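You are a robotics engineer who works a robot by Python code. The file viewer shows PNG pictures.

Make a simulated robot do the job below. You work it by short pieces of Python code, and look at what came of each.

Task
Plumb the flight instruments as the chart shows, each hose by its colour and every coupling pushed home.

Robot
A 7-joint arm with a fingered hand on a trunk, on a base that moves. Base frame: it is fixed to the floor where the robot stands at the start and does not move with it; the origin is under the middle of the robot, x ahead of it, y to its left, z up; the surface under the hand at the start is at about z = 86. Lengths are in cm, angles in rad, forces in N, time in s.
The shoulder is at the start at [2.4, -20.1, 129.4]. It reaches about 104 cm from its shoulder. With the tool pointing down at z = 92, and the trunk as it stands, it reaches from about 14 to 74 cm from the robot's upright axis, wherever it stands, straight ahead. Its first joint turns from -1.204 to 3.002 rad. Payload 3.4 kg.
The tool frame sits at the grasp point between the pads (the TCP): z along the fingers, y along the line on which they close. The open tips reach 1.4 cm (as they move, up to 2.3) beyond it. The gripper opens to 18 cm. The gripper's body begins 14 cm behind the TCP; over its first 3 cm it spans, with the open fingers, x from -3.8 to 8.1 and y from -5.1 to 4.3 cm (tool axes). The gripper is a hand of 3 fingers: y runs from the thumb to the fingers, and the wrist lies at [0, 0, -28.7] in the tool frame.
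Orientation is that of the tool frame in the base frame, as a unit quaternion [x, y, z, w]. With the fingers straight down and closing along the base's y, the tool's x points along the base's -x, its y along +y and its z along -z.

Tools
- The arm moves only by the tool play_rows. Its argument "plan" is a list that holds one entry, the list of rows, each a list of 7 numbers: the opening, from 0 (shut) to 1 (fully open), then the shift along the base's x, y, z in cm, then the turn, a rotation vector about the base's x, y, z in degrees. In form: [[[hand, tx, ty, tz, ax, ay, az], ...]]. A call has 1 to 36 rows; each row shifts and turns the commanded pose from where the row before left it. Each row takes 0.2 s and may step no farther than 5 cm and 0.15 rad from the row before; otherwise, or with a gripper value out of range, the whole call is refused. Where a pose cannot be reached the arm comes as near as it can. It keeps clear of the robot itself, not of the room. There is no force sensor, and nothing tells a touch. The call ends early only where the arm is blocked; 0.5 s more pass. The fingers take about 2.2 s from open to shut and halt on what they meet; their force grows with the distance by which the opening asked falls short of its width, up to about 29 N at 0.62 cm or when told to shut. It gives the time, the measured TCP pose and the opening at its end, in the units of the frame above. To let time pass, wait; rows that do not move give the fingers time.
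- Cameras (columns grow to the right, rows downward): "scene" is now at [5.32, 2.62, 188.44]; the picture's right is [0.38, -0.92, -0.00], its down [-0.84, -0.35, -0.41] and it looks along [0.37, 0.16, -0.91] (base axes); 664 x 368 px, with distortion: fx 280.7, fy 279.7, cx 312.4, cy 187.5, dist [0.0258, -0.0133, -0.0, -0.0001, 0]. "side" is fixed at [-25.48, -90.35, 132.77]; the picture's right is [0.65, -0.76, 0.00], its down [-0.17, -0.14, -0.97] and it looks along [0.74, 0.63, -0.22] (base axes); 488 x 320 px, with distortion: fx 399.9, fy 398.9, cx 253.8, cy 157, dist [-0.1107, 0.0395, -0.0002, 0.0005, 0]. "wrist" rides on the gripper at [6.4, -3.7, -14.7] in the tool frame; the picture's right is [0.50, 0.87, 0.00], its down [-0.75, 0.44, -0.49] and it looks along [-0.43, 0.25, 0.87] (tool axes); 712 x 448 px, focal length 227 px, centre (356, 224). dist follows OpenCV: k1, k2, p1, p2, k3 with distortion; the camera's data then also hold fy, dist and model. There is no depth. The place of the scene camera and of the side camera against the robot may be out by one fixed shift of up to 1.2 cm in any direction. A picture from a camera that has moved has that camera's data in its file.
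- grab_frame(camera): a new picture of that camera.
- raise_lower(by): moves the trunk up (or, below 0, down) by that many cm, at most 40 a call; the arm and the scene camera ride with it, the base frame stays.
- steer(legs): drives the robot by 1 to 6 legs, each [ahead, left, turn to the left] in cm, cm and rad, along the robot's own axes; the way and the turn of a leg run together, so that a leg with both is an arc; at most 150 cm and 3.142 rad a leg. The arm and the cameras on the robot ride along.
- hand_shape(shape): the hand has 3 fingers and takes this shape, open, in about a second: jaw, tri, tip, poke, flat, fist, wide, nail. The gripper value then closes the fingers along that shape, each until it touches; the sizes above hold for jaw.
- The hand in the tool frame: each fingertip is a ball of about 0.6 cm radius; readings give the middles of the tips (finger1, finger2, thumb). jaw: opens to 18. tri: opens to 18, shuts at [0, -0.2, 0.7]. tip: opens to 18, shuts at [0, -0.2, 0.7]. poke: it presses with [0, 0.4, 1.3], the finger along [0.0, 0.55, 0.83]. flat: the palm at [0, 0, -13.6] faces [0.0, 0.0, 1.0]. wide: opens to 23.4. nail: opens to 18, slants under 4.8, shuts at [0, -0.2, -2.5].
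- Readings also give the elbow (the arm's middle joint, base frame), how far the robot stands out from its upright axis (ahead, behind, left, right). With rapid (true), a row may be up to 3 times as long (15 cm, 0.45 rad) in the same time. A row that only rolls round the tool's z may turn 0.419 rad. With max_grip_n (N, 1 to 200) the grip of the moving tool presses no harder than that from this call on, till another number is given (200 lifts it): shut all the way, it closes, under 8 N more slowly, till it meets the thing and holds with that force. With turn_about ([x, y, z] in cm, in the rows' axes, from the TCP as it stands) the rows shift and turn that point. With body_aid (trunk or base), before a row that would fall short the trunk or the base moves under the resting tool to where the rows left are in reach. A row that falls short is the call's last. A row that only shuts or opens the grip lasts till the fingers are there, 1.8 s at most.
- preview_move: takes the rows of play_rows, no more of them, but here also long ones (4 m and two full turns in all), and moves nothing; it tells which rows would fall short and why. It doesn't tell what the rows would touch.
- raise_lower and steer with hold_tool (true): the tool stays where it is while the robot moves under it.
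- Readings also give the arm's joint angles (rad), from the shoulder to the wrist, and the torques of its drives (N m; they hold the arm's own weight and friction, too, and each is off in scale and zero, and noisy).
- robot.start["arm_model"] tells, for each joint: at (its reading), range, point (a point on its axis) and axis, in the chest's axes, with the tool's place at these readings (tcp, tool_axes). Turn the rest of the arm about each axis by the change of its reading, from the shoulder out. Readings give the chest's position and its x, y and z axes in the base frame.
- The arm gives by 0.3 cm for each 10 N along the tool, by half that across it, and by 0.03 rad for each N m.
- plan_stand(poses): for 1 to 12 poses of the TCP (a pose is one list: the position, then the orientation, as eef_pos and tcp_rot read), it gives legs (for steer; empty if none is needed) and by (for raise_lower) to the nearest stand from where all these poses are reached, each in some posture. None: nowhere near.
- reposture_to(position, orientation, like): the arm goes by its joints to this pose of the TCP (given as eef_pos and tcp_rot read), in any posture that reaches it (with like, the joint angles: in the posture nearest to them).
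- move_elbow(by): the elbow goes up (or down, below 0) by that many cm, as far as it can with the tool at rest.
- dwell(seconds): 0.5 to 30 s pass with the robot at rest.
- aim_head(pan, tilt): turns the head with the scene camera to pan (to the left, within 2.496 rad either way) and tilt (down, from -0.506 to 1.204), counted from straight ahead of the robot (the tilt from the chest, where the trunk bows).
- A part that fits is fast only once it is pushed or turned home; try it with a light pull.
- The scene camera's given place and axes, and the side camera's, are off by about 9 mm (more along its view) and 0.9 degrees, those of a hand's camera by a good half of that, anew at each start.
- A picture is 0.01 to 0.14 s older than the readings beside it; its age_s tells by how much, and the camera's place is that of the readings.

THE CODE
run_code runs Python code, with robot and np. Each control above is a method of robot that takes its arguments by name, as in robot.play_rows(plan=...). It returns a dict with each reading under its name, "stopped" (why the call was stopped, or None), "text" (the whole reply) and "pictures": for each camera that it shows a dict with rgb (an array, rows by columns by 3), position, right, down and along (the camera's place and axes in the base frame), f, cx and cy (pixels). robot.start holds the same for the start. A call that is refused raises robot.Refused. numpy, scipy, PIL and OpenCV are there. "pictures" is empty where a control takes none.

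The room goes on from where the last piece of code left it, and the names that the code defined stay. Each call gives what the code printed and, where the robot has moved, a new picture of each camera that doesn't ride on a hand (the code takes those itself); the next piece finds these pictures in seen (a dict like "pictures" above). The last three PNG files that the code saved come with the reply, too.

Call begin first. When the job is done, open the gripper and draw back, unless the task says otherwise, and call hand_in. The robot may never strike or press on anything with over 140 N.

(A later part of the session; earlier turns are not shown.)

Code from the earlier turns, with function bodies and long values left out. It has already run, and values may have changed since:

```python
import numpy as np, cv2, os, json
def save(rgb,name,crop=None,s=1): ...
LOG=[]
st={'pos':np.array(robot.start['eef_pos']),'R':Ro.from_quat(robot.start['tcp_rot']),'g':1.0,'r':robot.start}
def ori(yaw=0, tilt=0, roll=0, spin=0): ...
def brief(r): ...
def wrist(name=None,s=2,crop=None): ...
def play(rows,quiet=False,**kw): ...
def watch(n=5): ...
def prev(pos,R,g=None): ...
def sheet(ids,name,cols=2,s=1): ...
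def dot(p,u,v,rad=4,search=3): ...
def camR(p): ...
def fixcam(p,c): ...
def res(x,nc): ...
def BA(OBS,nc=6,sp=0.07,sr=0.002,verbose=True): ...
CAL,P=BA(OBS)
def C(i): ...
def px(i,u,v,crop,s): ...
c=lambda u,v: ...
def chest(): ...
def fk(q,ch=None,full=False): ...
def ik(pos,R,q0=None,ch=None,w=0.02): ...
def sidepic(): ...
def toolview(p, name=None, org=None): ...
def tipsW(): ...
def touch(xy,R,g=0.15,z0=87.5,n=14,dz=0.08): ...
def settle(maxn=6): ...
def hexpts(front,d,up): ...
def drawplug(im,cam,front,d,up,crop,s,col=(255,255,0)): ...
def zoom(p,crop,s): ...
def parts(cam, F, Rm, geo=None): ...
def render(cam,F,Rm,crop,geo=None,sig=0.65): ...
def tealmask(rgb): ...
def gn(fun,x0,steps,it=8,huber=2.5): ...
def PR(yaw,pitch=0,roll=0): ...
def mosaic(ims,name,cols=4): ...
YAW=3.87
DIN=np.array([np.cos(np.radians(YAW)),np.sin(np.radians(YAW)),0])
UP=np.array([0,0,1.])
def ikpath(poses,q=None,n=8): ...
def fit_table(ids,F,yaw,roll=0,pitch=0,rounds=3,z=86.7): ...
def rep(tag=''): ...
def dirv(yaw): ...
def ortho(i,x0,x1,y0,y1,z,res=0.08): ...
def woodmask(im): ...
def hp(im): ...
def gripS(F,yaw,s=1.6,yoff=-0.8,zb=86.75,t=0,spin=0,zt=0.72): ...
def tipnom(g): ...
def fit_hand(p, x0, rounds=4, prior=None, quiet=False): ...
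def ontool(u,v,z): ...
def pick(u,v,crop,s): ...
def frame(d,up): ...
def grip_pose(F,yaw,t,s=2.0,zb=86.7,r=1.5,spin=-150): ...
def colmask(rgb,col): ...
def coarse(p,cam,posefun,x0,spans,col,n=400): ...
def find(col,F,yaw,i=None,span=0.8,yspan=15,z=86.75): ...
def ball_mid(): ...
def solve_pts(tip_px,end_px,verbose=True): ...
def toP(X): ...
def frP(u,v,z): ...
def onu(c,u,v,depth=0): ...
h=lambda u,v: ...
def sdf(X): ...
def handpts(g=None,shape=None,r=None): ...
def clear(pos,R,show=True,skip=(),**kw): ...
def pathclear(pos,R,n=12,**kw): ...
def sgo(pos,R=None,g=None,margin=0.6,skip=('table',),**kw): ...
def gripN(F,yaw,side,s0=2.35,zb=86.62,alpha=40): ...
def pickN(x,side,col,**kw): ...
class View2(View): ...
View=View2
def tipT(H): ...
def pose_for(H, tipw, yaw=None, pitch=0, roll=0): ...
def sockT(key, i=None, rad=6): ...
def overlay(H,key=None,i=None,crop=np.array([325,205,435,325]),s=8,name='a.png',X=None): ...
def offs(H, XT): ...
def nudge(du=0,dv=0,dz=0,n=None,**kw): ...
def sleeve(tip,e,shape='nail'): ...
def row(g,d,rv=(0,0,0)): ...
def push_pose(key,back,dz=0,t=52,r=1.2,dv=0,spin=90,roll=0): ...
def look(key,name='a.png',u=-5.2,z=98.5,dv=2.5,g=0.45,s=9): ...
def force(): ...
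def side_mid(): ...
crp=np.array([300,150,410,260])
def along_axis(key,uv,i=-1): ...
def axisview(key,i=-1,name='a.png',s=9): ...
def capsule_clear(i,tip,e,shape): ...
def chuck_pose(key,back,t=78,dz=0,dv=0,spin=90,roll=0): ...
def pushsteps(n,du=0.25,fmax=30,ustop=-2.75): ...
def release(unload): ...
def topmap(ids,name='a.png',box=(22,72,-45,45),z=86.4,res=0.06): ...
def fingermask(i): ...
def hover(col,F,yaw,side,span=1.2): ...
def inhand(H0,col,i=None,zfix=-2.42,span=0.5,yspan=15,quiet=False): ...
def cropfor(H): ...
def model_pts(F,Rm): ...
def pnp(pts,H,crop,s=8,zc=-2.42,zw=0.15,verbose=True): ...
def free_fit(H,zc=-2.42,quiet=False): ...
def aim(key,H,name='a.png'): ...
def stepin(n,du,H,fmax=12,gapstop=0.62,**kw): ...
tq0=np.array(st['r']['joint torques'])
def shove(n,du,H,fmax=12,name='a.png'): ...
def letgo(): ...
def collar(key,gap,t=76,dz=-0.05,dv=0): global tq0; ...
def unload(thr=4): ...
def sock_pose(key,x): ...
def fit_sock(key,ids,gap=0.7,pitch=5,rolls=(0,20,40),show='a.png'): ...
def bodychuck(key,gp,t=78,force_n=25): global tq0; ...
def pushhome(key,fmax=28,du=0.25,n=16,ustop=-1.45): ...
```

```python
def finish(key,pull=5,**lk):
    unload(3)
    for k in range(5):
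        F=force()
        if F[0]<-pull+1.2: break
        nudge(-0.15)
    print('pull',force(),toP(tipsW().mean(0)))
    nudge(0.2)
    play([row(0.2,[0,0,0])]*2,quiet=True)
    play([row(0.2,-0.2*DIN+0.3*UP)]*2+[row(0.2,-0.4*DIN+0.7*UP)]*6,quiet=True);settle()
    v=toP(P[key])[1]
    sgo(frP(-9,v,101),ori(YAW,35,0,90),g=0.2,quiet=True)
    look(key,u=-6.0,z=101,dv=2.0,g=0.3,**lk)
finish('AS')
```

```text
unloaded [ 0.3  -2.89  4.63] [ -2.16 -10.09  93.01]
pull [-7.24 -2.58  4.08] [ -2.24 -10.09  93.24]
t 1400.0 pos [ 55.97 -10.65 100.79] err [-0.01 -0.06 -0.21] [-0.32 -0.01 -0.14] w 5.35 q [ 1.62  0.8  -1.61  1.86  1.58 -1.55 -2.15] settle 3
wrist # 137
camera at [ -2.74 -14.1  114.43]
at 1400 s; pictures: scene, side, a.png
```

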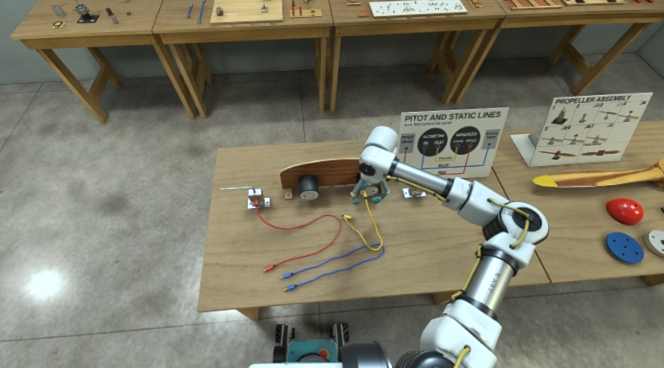

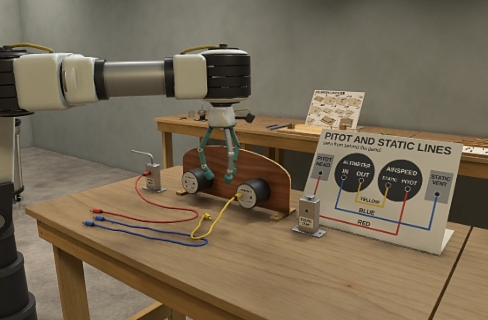

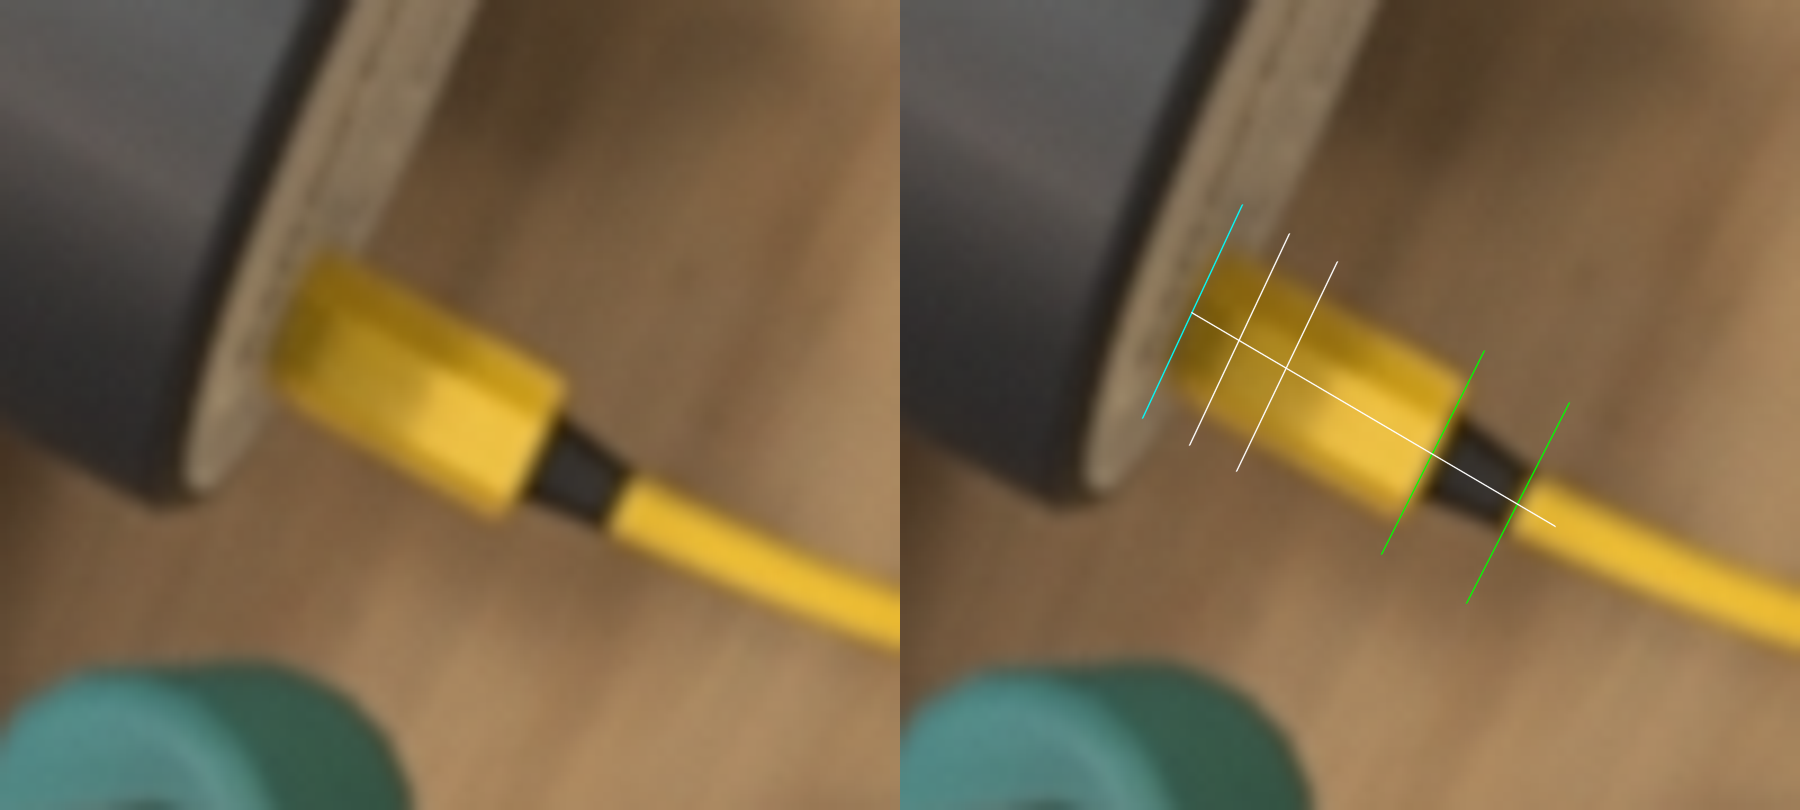

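```python
print(st['r']['robot x, y, heading'])
sgo([50,-6,98],ori(YAW,0,0,60),g=0.3);sgo(st['pos'],g=0.6,quiet=True);wrist();ia=len(LOG)-1
sgo([48,-6,96],ori(YAW,0,0,-60),g=0.6,astep=0.12);wrist()
topmap(range(ia,len(LOG)),box=(30,66,-25,15),res=0.04,z=86.7)
save(np.hstack([LOG[ia]['rgb'],LOG[ia+1]['rgb']]),'b.png',None,1.3)
```

```text
[-1.93, 9.49, -0.005]
t 1404.8 pos [50.02 -5.92 98.1 ] err [0.02 0.08 0.1 ] [0.04 0.16 0.24] w 5.35 q [ 1.56  0.8  -1.62  2.06  1.52 -1.52 -1.43] settle 3
wrist # 138
t 1417.1 pos [47.99 -5.97 95.95] err [-0.01  0.03 -0.05] [ 0.06  0.36 -0.18] w 10.83 q [ 1.52  0.83 -1.63  2.12  1.48 -1.51  0.71] settle 4
wrist # 139
at 1417 s; pictures: scene, side, a.png, b.png
```

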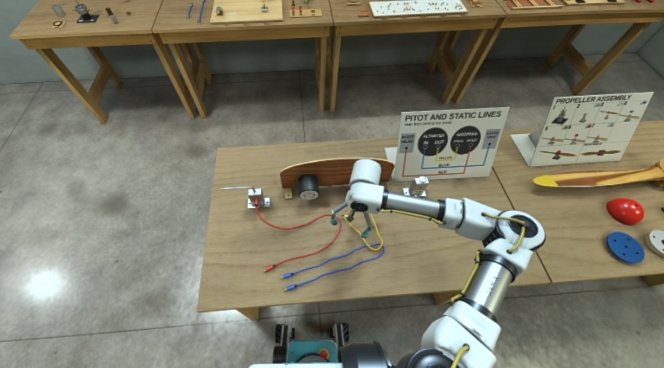

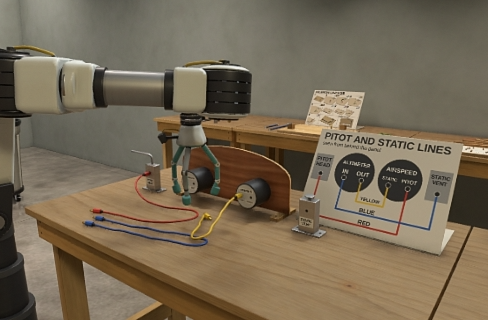

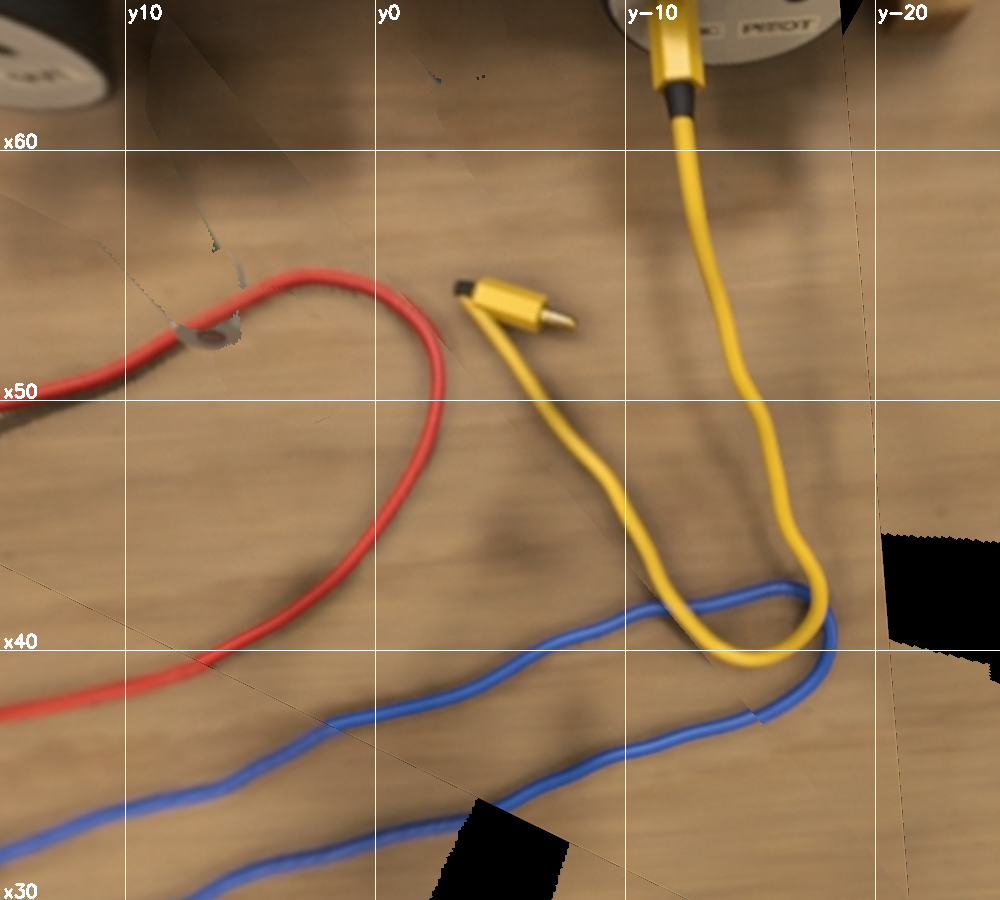

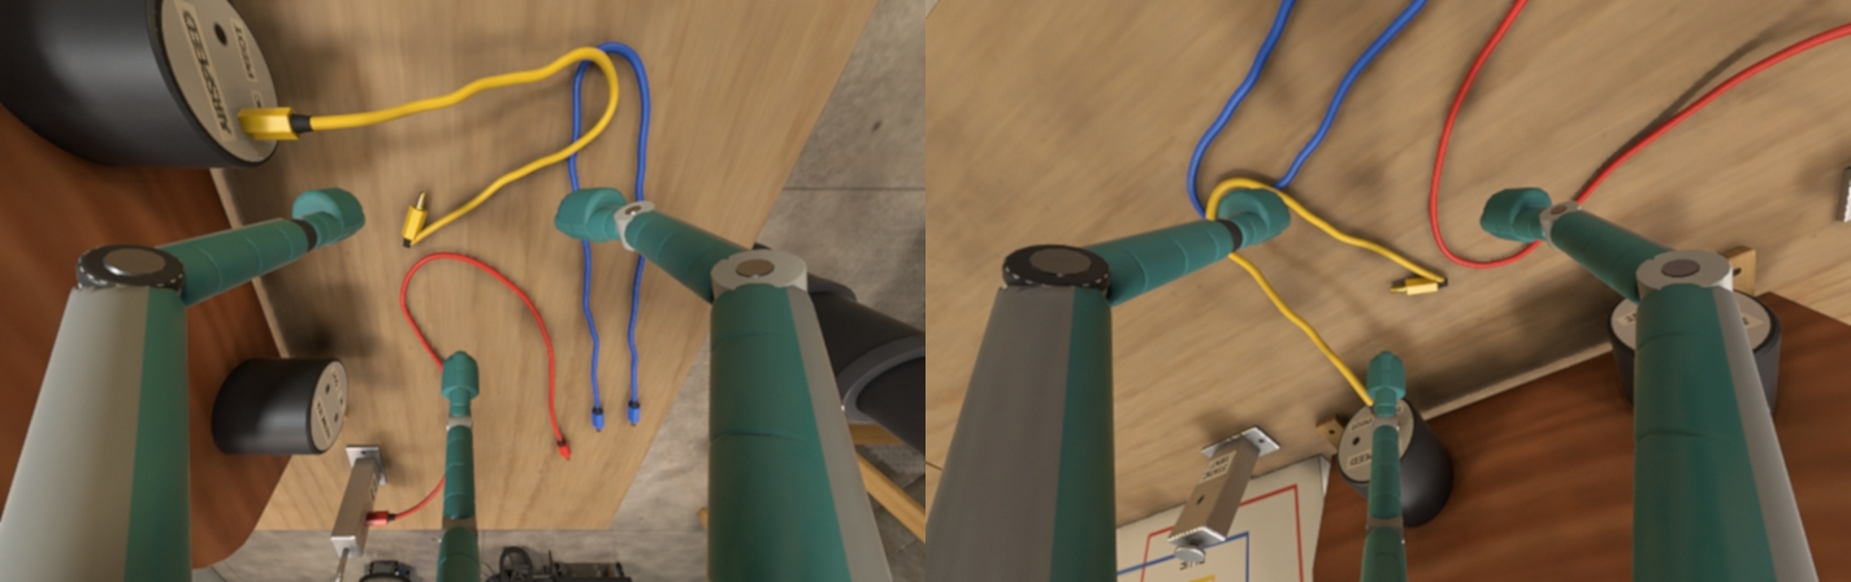

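```python
Rk=ori(YAW,0,0,30)
sgo([54,-1,95],Rk,g=0.0,max_grip_n=3,astep=0.12,quiet=True)
sgo([52.6,1.6,91],Rk,quiet=True)
sgo([52.6,1.6,87.6],Rk,step=1);wrist();ia=len(LOG)-1
sgo([50.0,4.5,87.55],Rk,step=0.8,quiet=True)
sgo([50.0,4.5,92],Rk,step=1,quiet=True)
sgo([54.8,-1.4,92],Rk,quiet=True);wrist()
save(np.hstack([zoom(LOG[i],np.array([200,60,500,360]),2.5) for i in range(ia,len(LOG))]),'a.png')
```

```text
t 1434.7 pos [52.68  1.78 87.76] err [0.08 0.18 0.16] [-0.4   0.12 -0.15] w 0.0 q [ 1.44  0.57 -1.73  1.86  1.37 -1.39 -0.84] settle 4
wrist # 140
wrist # 141
at 1448 s; pictures: scene, side, a.png
```

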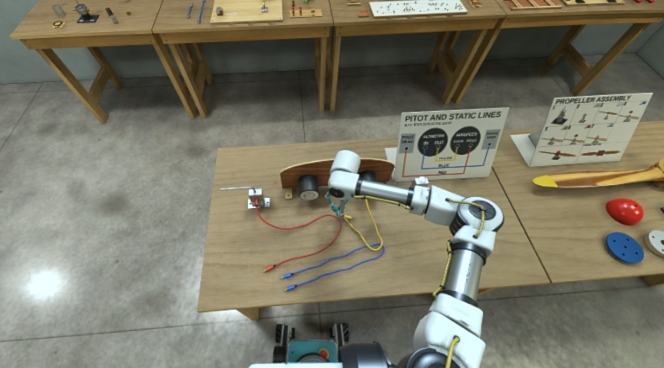

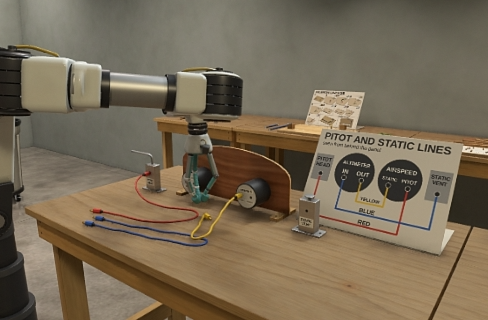

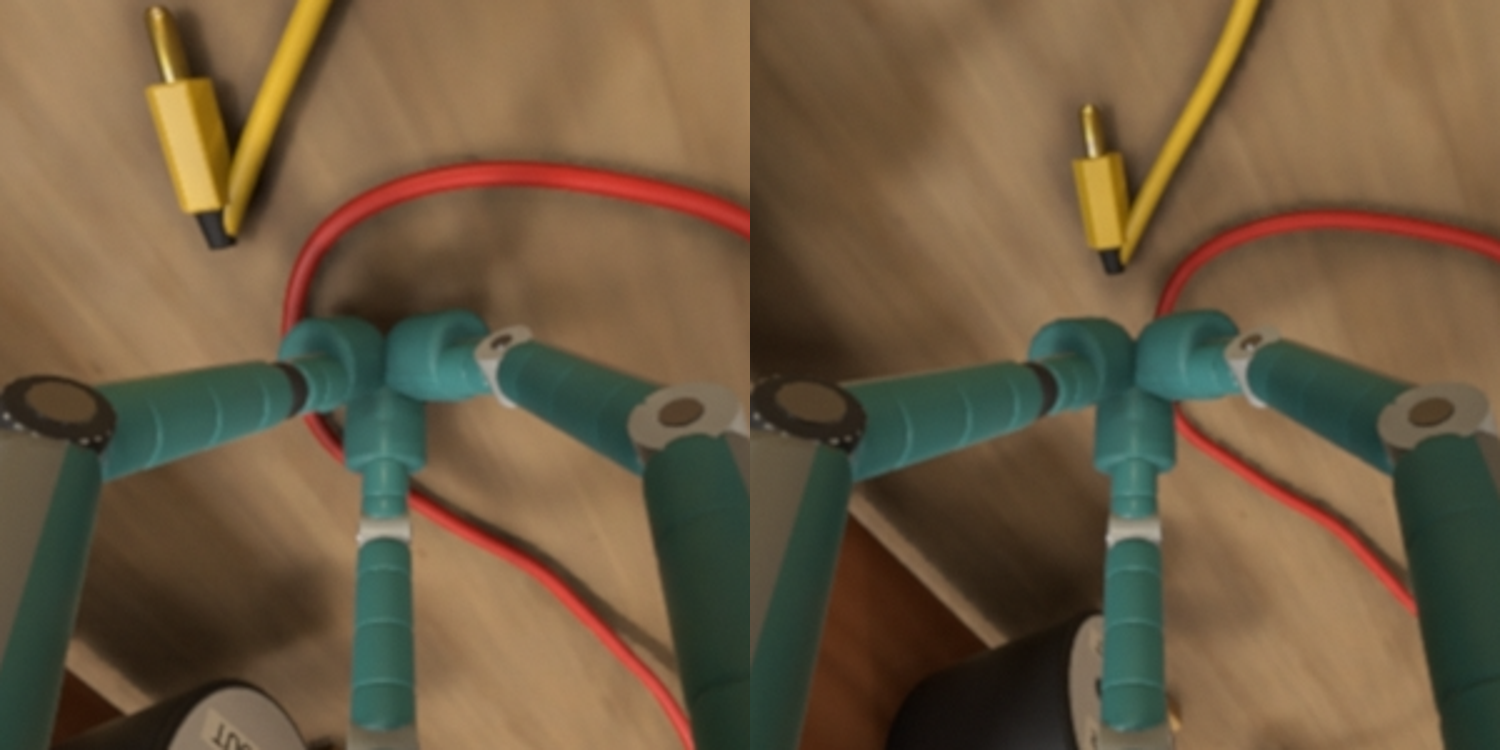

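```python
import inspect
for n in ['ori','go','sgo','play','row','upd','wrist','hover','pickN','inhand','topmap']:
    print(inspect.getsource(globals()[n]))
p=wrist('w.png');rep()
save(seen['scene']['rgb'],'s.png',s=2)
```

```text
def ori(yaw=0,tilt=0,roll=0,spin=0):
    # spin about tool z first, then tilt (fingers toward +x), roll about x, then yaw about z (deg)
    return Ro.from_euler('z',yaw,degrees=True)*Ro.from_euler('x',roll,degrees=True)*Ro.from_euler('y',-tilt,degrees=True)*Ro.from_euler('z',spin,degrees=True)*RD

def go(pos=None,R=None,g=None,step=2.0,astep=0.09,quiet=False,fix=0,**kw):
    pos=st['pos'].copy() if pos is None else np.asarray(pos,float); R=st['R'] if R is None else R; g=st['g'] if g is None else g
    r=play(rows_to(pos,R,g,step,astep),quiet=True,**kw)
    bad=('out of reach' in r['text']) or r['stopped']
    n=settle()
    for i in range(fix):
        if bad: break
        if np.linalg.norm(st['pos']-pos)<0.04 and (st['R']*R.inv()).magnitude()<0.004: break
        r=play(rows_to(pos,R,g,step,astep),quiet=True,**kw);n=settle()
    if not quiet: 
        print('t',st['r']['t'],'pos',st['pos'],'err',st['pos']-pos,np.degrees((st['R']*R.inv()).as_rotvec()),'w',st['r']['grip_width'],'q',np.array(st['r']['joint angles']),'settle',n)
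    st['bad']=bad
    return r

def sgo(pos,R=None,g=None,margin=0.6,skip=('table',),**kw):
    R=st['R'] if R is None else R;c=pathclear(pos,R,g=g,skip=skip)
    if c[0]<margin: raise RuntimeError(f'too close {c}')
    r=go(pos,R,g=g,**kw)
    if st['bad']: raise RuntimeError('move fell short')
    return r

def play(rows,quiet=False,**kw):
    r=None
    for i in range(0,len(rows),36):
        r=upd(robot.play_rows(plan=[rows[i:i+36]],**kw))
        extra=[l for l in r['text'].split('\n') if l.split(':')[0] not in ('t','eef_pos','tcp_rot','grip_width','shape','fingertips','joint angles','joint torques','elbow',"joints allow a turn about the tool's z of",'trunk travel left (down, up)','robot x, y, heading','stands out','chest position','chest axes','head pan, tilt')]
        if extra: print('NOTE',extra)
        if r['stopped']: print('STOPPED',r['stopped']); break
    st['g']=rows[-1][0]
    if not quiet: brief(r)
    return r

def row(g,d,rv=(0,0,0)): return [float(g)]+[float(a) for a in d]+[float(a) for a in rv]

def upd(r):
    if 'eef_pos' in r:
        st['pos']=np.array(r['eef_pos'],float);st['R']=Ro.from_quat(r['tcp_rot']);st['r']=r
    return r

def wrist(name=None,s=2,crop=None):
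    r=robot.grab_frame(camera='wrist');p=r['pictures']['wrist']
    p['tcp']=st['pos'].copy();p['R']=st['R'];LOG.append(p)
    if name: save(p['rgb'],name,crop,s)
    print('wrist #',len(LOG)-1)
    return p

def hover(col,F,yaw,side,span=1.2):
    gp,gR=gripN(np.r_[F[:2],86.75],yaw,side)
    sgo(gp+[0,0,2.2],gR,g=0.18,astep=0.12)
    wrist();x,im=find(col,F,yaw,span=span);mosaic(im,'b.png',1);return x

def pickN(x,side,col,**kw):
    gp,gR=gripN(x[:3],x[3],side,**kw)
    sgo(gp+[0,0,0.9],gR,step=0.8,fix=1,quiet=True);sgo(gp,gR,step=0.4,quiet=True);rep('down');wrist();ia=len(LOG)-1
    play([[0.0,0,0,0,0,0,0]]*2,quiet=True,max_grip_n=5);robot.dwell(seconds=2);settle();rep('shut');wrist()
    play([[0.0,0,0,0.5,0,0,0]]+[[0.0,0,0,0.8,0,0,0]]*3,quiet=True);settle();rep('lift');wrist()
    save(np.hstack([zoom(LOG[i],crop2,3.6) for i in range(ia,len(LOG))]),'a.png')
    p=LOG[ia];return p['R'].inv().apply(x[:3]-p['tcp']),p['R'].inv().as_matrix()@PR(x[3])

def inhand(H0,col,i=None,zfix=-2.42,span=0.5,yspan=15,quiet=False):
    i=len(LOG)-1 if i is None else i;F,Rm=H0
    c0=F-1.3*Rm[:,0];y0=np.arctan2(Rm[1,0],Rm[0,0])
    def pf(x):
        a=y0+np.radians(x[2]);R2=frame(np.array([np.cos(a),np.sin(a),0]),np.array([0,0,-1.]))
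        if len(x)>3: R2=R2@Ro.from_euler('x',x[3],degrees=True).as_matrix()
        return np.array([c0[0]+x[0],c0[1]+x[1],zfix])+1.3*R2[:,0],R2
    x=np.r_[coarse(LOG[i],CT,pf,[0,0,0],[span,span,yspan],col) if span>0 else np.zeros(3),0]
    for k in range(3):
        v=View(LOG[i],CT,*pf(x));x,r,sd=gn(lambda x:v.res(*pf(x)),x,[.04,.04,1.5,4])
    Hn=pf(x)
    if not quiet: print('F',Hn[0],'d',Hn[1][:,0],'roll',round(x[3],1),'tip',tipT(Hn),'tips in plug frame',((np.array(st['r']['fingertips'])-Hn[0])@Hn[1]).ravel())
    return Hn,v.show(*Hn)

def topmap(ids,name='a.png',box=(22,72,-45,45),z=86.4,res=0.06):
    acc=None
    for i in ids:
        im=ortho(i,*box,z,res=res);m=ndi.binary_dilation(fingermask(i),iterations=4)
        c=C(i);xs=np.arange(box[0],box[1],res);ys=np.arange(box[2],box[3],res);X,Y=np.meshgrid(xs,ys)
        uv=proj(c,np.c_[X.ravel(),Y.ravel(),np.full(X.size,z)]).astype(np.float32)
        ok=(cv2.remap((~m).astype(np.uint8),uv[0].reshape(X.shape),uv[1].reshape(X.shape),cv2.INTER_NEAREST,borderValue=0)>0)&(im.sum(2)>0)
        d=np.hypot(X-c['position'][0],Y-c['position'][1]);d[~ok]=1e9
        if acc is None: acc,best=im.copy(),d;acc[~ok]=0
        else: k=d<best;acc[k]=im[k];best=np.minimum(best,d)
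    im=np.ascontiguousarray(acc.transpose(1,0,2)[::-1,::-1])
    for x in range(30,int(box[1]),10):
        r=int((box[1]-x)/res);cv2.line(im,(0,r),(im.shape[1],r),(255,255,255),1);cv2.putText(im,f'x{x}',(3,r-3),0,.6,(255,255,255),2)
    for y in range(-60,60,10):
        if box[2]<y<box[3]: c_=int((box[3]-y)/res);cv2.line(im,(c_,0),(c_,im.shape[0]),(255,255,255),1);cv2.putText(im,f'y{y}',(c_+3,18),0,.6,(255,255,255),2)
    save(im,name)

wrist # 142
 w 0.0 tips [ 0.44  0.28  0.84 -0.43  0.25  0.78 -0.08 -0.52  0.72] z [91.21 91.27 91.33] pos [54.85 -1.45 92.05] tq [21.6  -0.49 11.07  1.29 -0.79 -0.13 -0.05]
at 1448 s; pictures: w.png, s.png
```

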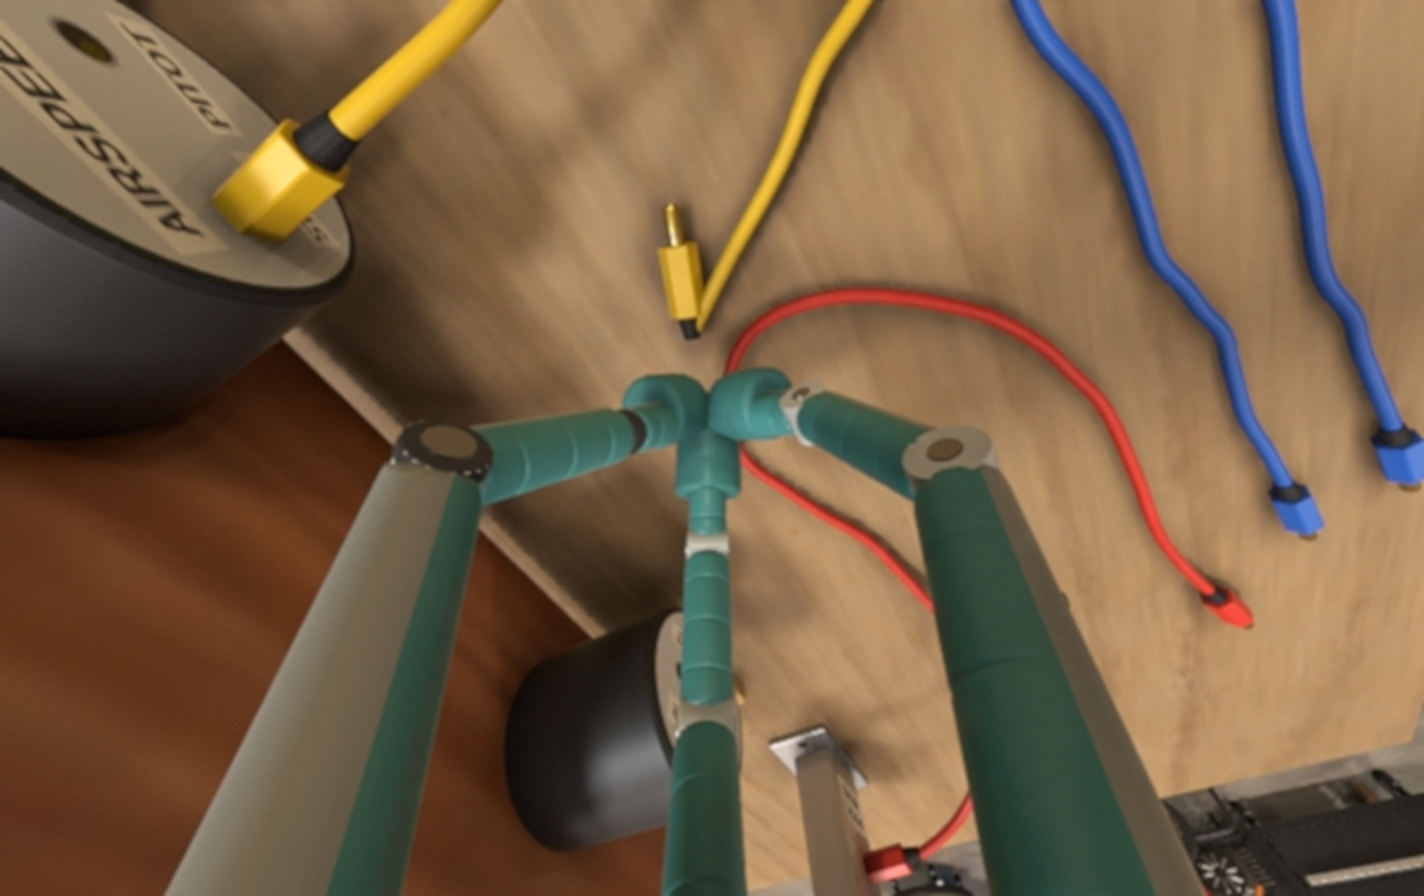

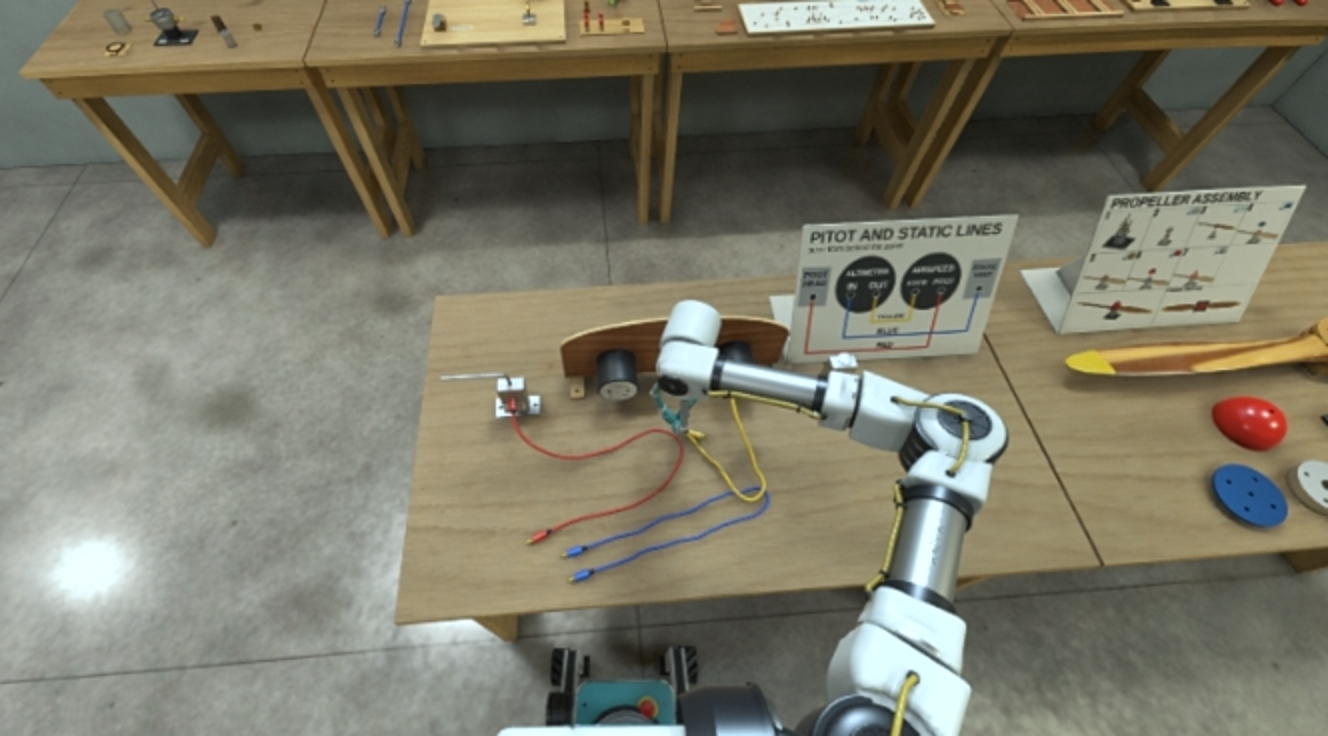

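```python
topmap([142],box=(38,66,-20,16),res=0.035)
```

```text
at 1448 s; pictures: a.png
```

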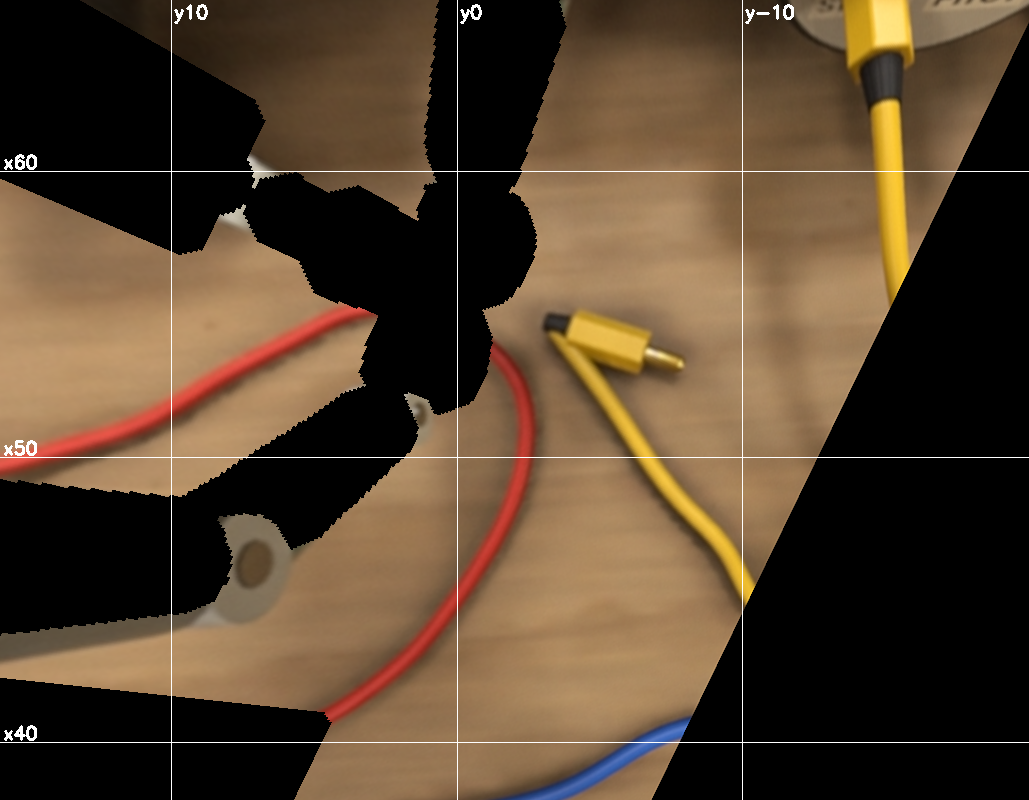

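```python
Rk=ori(YAW,0,0,30)
sgo([56.6,-1.0,92],Rk,g=0,quiet=True);sgo([56.6,-1.0,88.6],Rk,g=0,step=1.0,fix=1,quiet=True);tq0=np.array(st['r']['joint torques'])
sgo([56.6,-1.0,87.6],Rk,g=0,step=0.4,quiet=True);rep('down');print(force());wrist()
sgo([53.5,0.6,87.6],Rk,g=0,step=0.6,quiet=True);sgo([49.5,4.5,87.6],Rk,g=0,step=0.7,quiet=True);rep('pushed');print(force());wrist()
sgo([50.5,3.5,88.6],Rk,g=0,step=0.6,quiet=True);sgo([52,-1,95],Rk,g=0,quiet=True);wrist('w.png')
topmap([len(LOG)-1],box=(38,66,-20,16),res=0.035)
```

```text
down w 0.0 tips [ 0.44  0.28  0.84 -0.43  0.25  0.78 -0.08 -0.52  0.72] z [86.66 86.72 86.78] pos [56.55 -1.1  87.5 ] tq [21.02 -1.15  9.92  1.07 -0.47 -0.13  0.07]
[-0.62  0.23 -2.82]
wrist # 143
pushed w 0.0 tips [ 0.44  0.28  0.84 -0.43  0.25  0.78 -0.08 -0.52  0.72] z [86.79 86.85 86.91] pos [49.57  4.34 87.63] tq [21.04 -0.14 10.75  2.25 -0.74 -0.06 -0.1 ]
[-0.1   0.21 -1.79]
wrist # 144
wrist # 145
at 1484 s; pictures: scene, side, w.png, a.png
```

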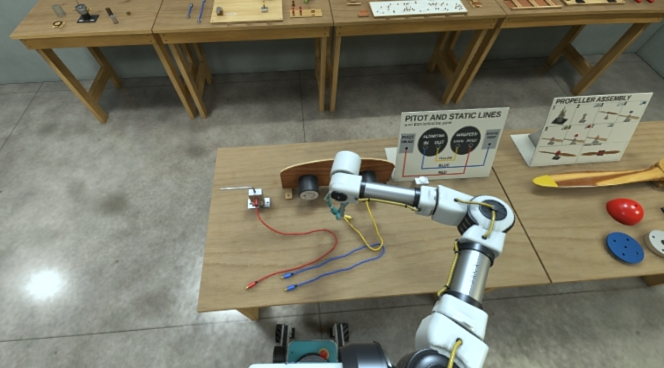

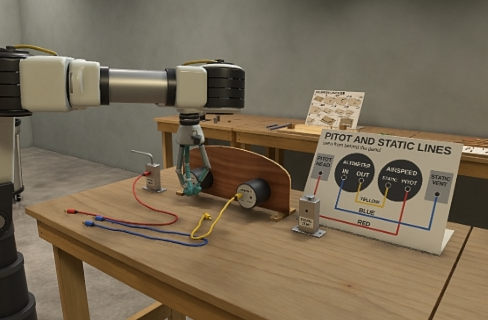

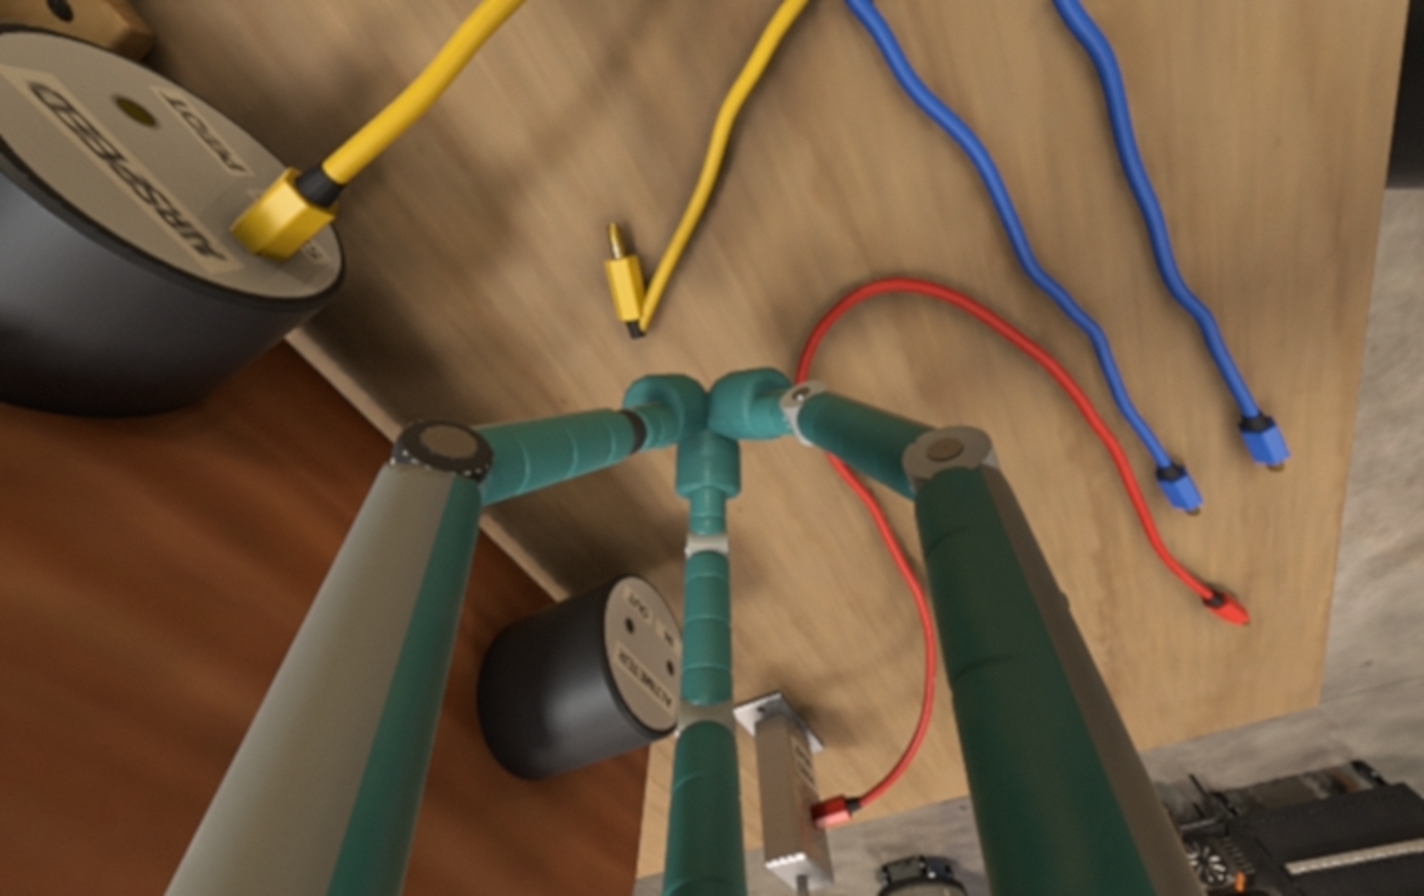

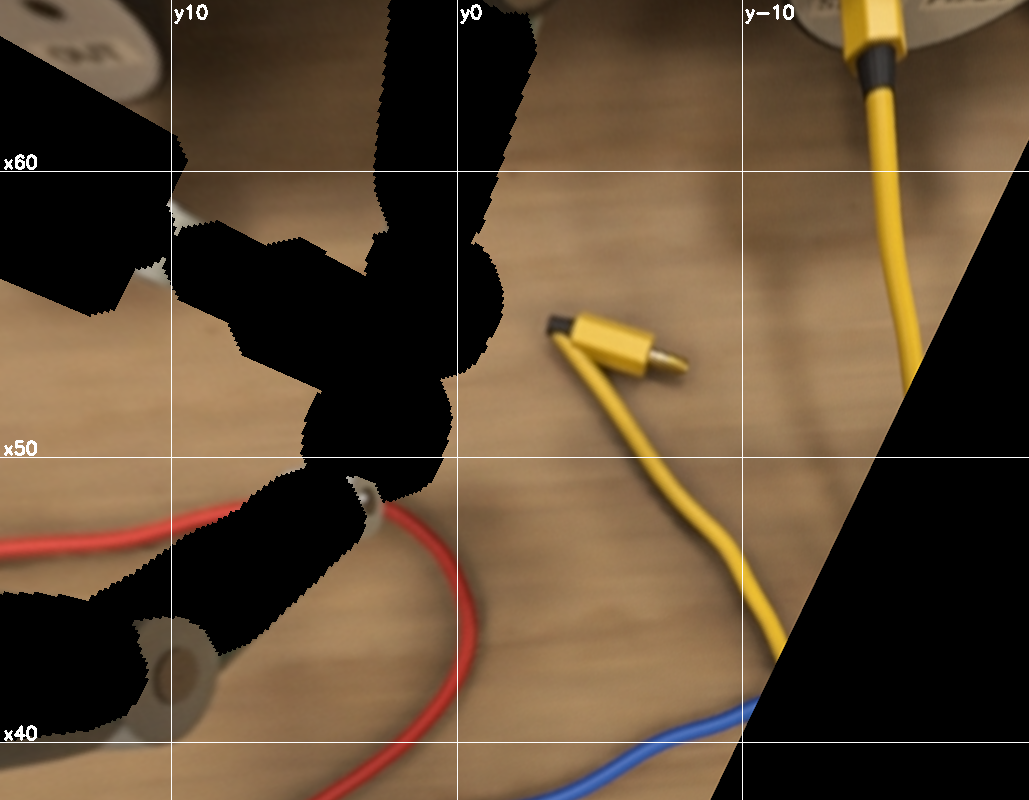

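```python
c0=np.array([54.5,-3.3,87.62])
def arcp(a,r): return c0+r*np.array([np.cos(np.radians(a)),np.sin(np.radians(a)),0])
p0=np.array([51.55,-7.55,87.62])
sgo(p0+[0,0,4],Rk,g=0,quiet=True);sgo(p0+[0,0,1.2],Rk,g=0,step=1.0,fix=1,quiet=True);tq0=np.array(st['r']['joint torques']);wrist()
sgo(p0,Rk,g=0,step=0.4,quiet=True);rep('down');print(force());wrist();ia=len(LOG)-1
for a,r in [(-110,4.4),(-90,4.0),(-70,3.9)]:
    sgo(arcp(a,r),Rk,g=0,step=0.5,quiet=True)
wrist();print(force())
save(np.hstack([zoom(LOG[i],np.array([230,90,480,310]),3) for i in range(ia,len(LOG))]),'a.png')
```

```text
wrist # 146
down w 0.0 tips [ 0.44  0.28  0.84 -0.43  0.25  0.78 -0.08 -0.52  0.72] z [86.71 86.77 86.84] pos [51.43 -7.52 87.55] tq [20.27 -0.12 11.17  1.61 -0.87 -0.12 -0.05]
[-0.06  0.07  1.79]
wrist # 147
wrist # 148
[-0.35  0.29  2.99]
at 1511 s; pictures: scene, side, a.png
```

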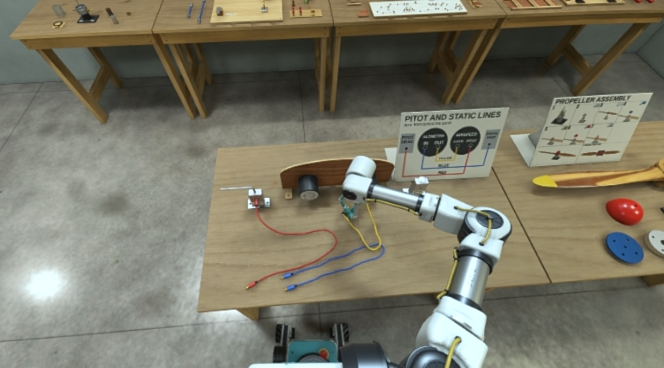

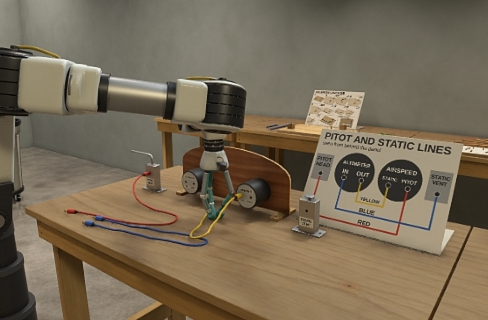

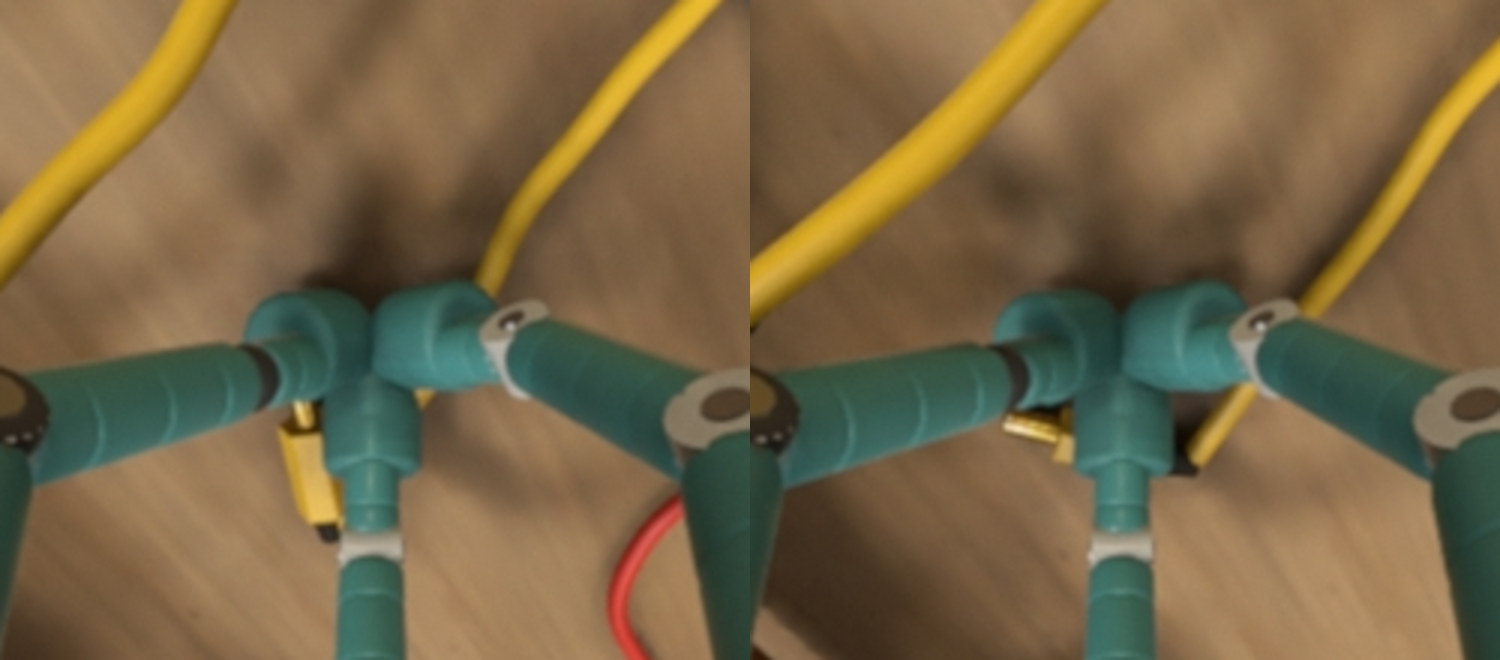

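```python
for a,r in [(-50,3.9),(-32,3.9),(-18,3.9)]:
    sgo(arcp(a,r),Rk,g=0,step=0.5,quiet=True)
wrist();print(force())
sgo(arcp(-24,4.1)+[0,0,1.5],Rk,g=0,step=0.6,quiet=True);sgo([53,2,95],Rk,g=0,quiet=True);wrist('w.png')
topmap([len(LOG)-1],box=(38,66,-20,16),res=0.035)
```

```text
Traceback (most recent call last):
  File "code98", line 2, in <module>
    sgo(arcp(a,r),Rk,g=0,step=0.5,quiet=True)
    ~~~^^^^^^^^^^^^^^^^^^^^^^^^^^^^^^^^^^^^^^
  File "code49", line 40, in sgo
    if c[0]<margin: raise RuntimeError(f'too close {c}')
                    ^^^^^^^^^^^^^^^^^^^^^^^^^^^^^^^^^^^^
RuntimeError: too close (0.24, 'air', 'th2')
at 1514 s; pictures: scene, side
```

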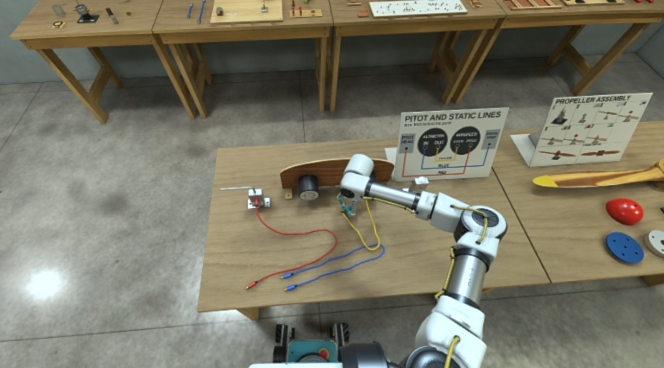

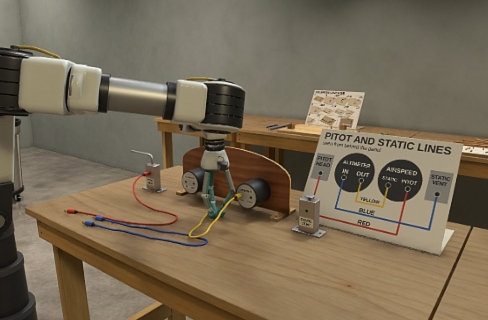

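```python
Rk2=ori(YAW,12,0,30)
def tcp_for(tipmid,R):
    T=np.array(st['r']['fingertips']);X=R.apply(T);o=X.mean(0);o[2]=X[:,2].min()
    return np.array(tipmid)-o
def arct(a,r,z=86.8): 
    q=arcp(a,r);q[2]=z;return q
print(st['pos'])
for a,r in [(-50,3.9),(-32,3.9),(-16,3.9)]:
    pp=tcp_for(arct(a,r),Rk2);clear(pp,Rk2,g=0,skip=('table',))
for a,r in [(-50,3.9),(-32,3.9),(-16,3.9)]:
    sgo(tcp_for(arct(a,r),Rk2),Rk2,g=0,step=0.5,astep=0.04,quiet=True)
wrist();print(force(),tipsW())
sgo(tcp_for(arct(-22,4.0,88.5),Rk2),Rk2,g=0,step=0.6,quiet=True);sgo([53,2,95],Rk,g=0,quiet=True);wrist('w.png')
topmap([len(LOG)-1],box=(38,66,-20,16),res=0.035)
```

```text
[57.08 -6.22 87.56]
clear [(2.81, 'air', 'th2'), (7.23, 'alt', 'f22'), (9.91, 'panel', 'th2'), (13.83, 'feet', 'th2')]
clear [(2.05, 'air', 'th2'), (6.11, 'alt', 'f22'), (9.05, 'panel', 'th2'), (14.12, 'feet', 'th2')]
clear [(1.93, 'air', 'th2'), (5.06, 'alt', 'f22'), (8.55, 'panel', 'th2'), (14.69, 'feet', 'th2')]
wrist # 149
[ 0.16 -0.25  1.53] [[57.81 -4.35 86.81]
 [58.52 -3.89 87.03]
 [58.65 -4.73 87.1 ]]
wrist # 150
at 1535 s; pictures: scene, side, w.png, a.png
```

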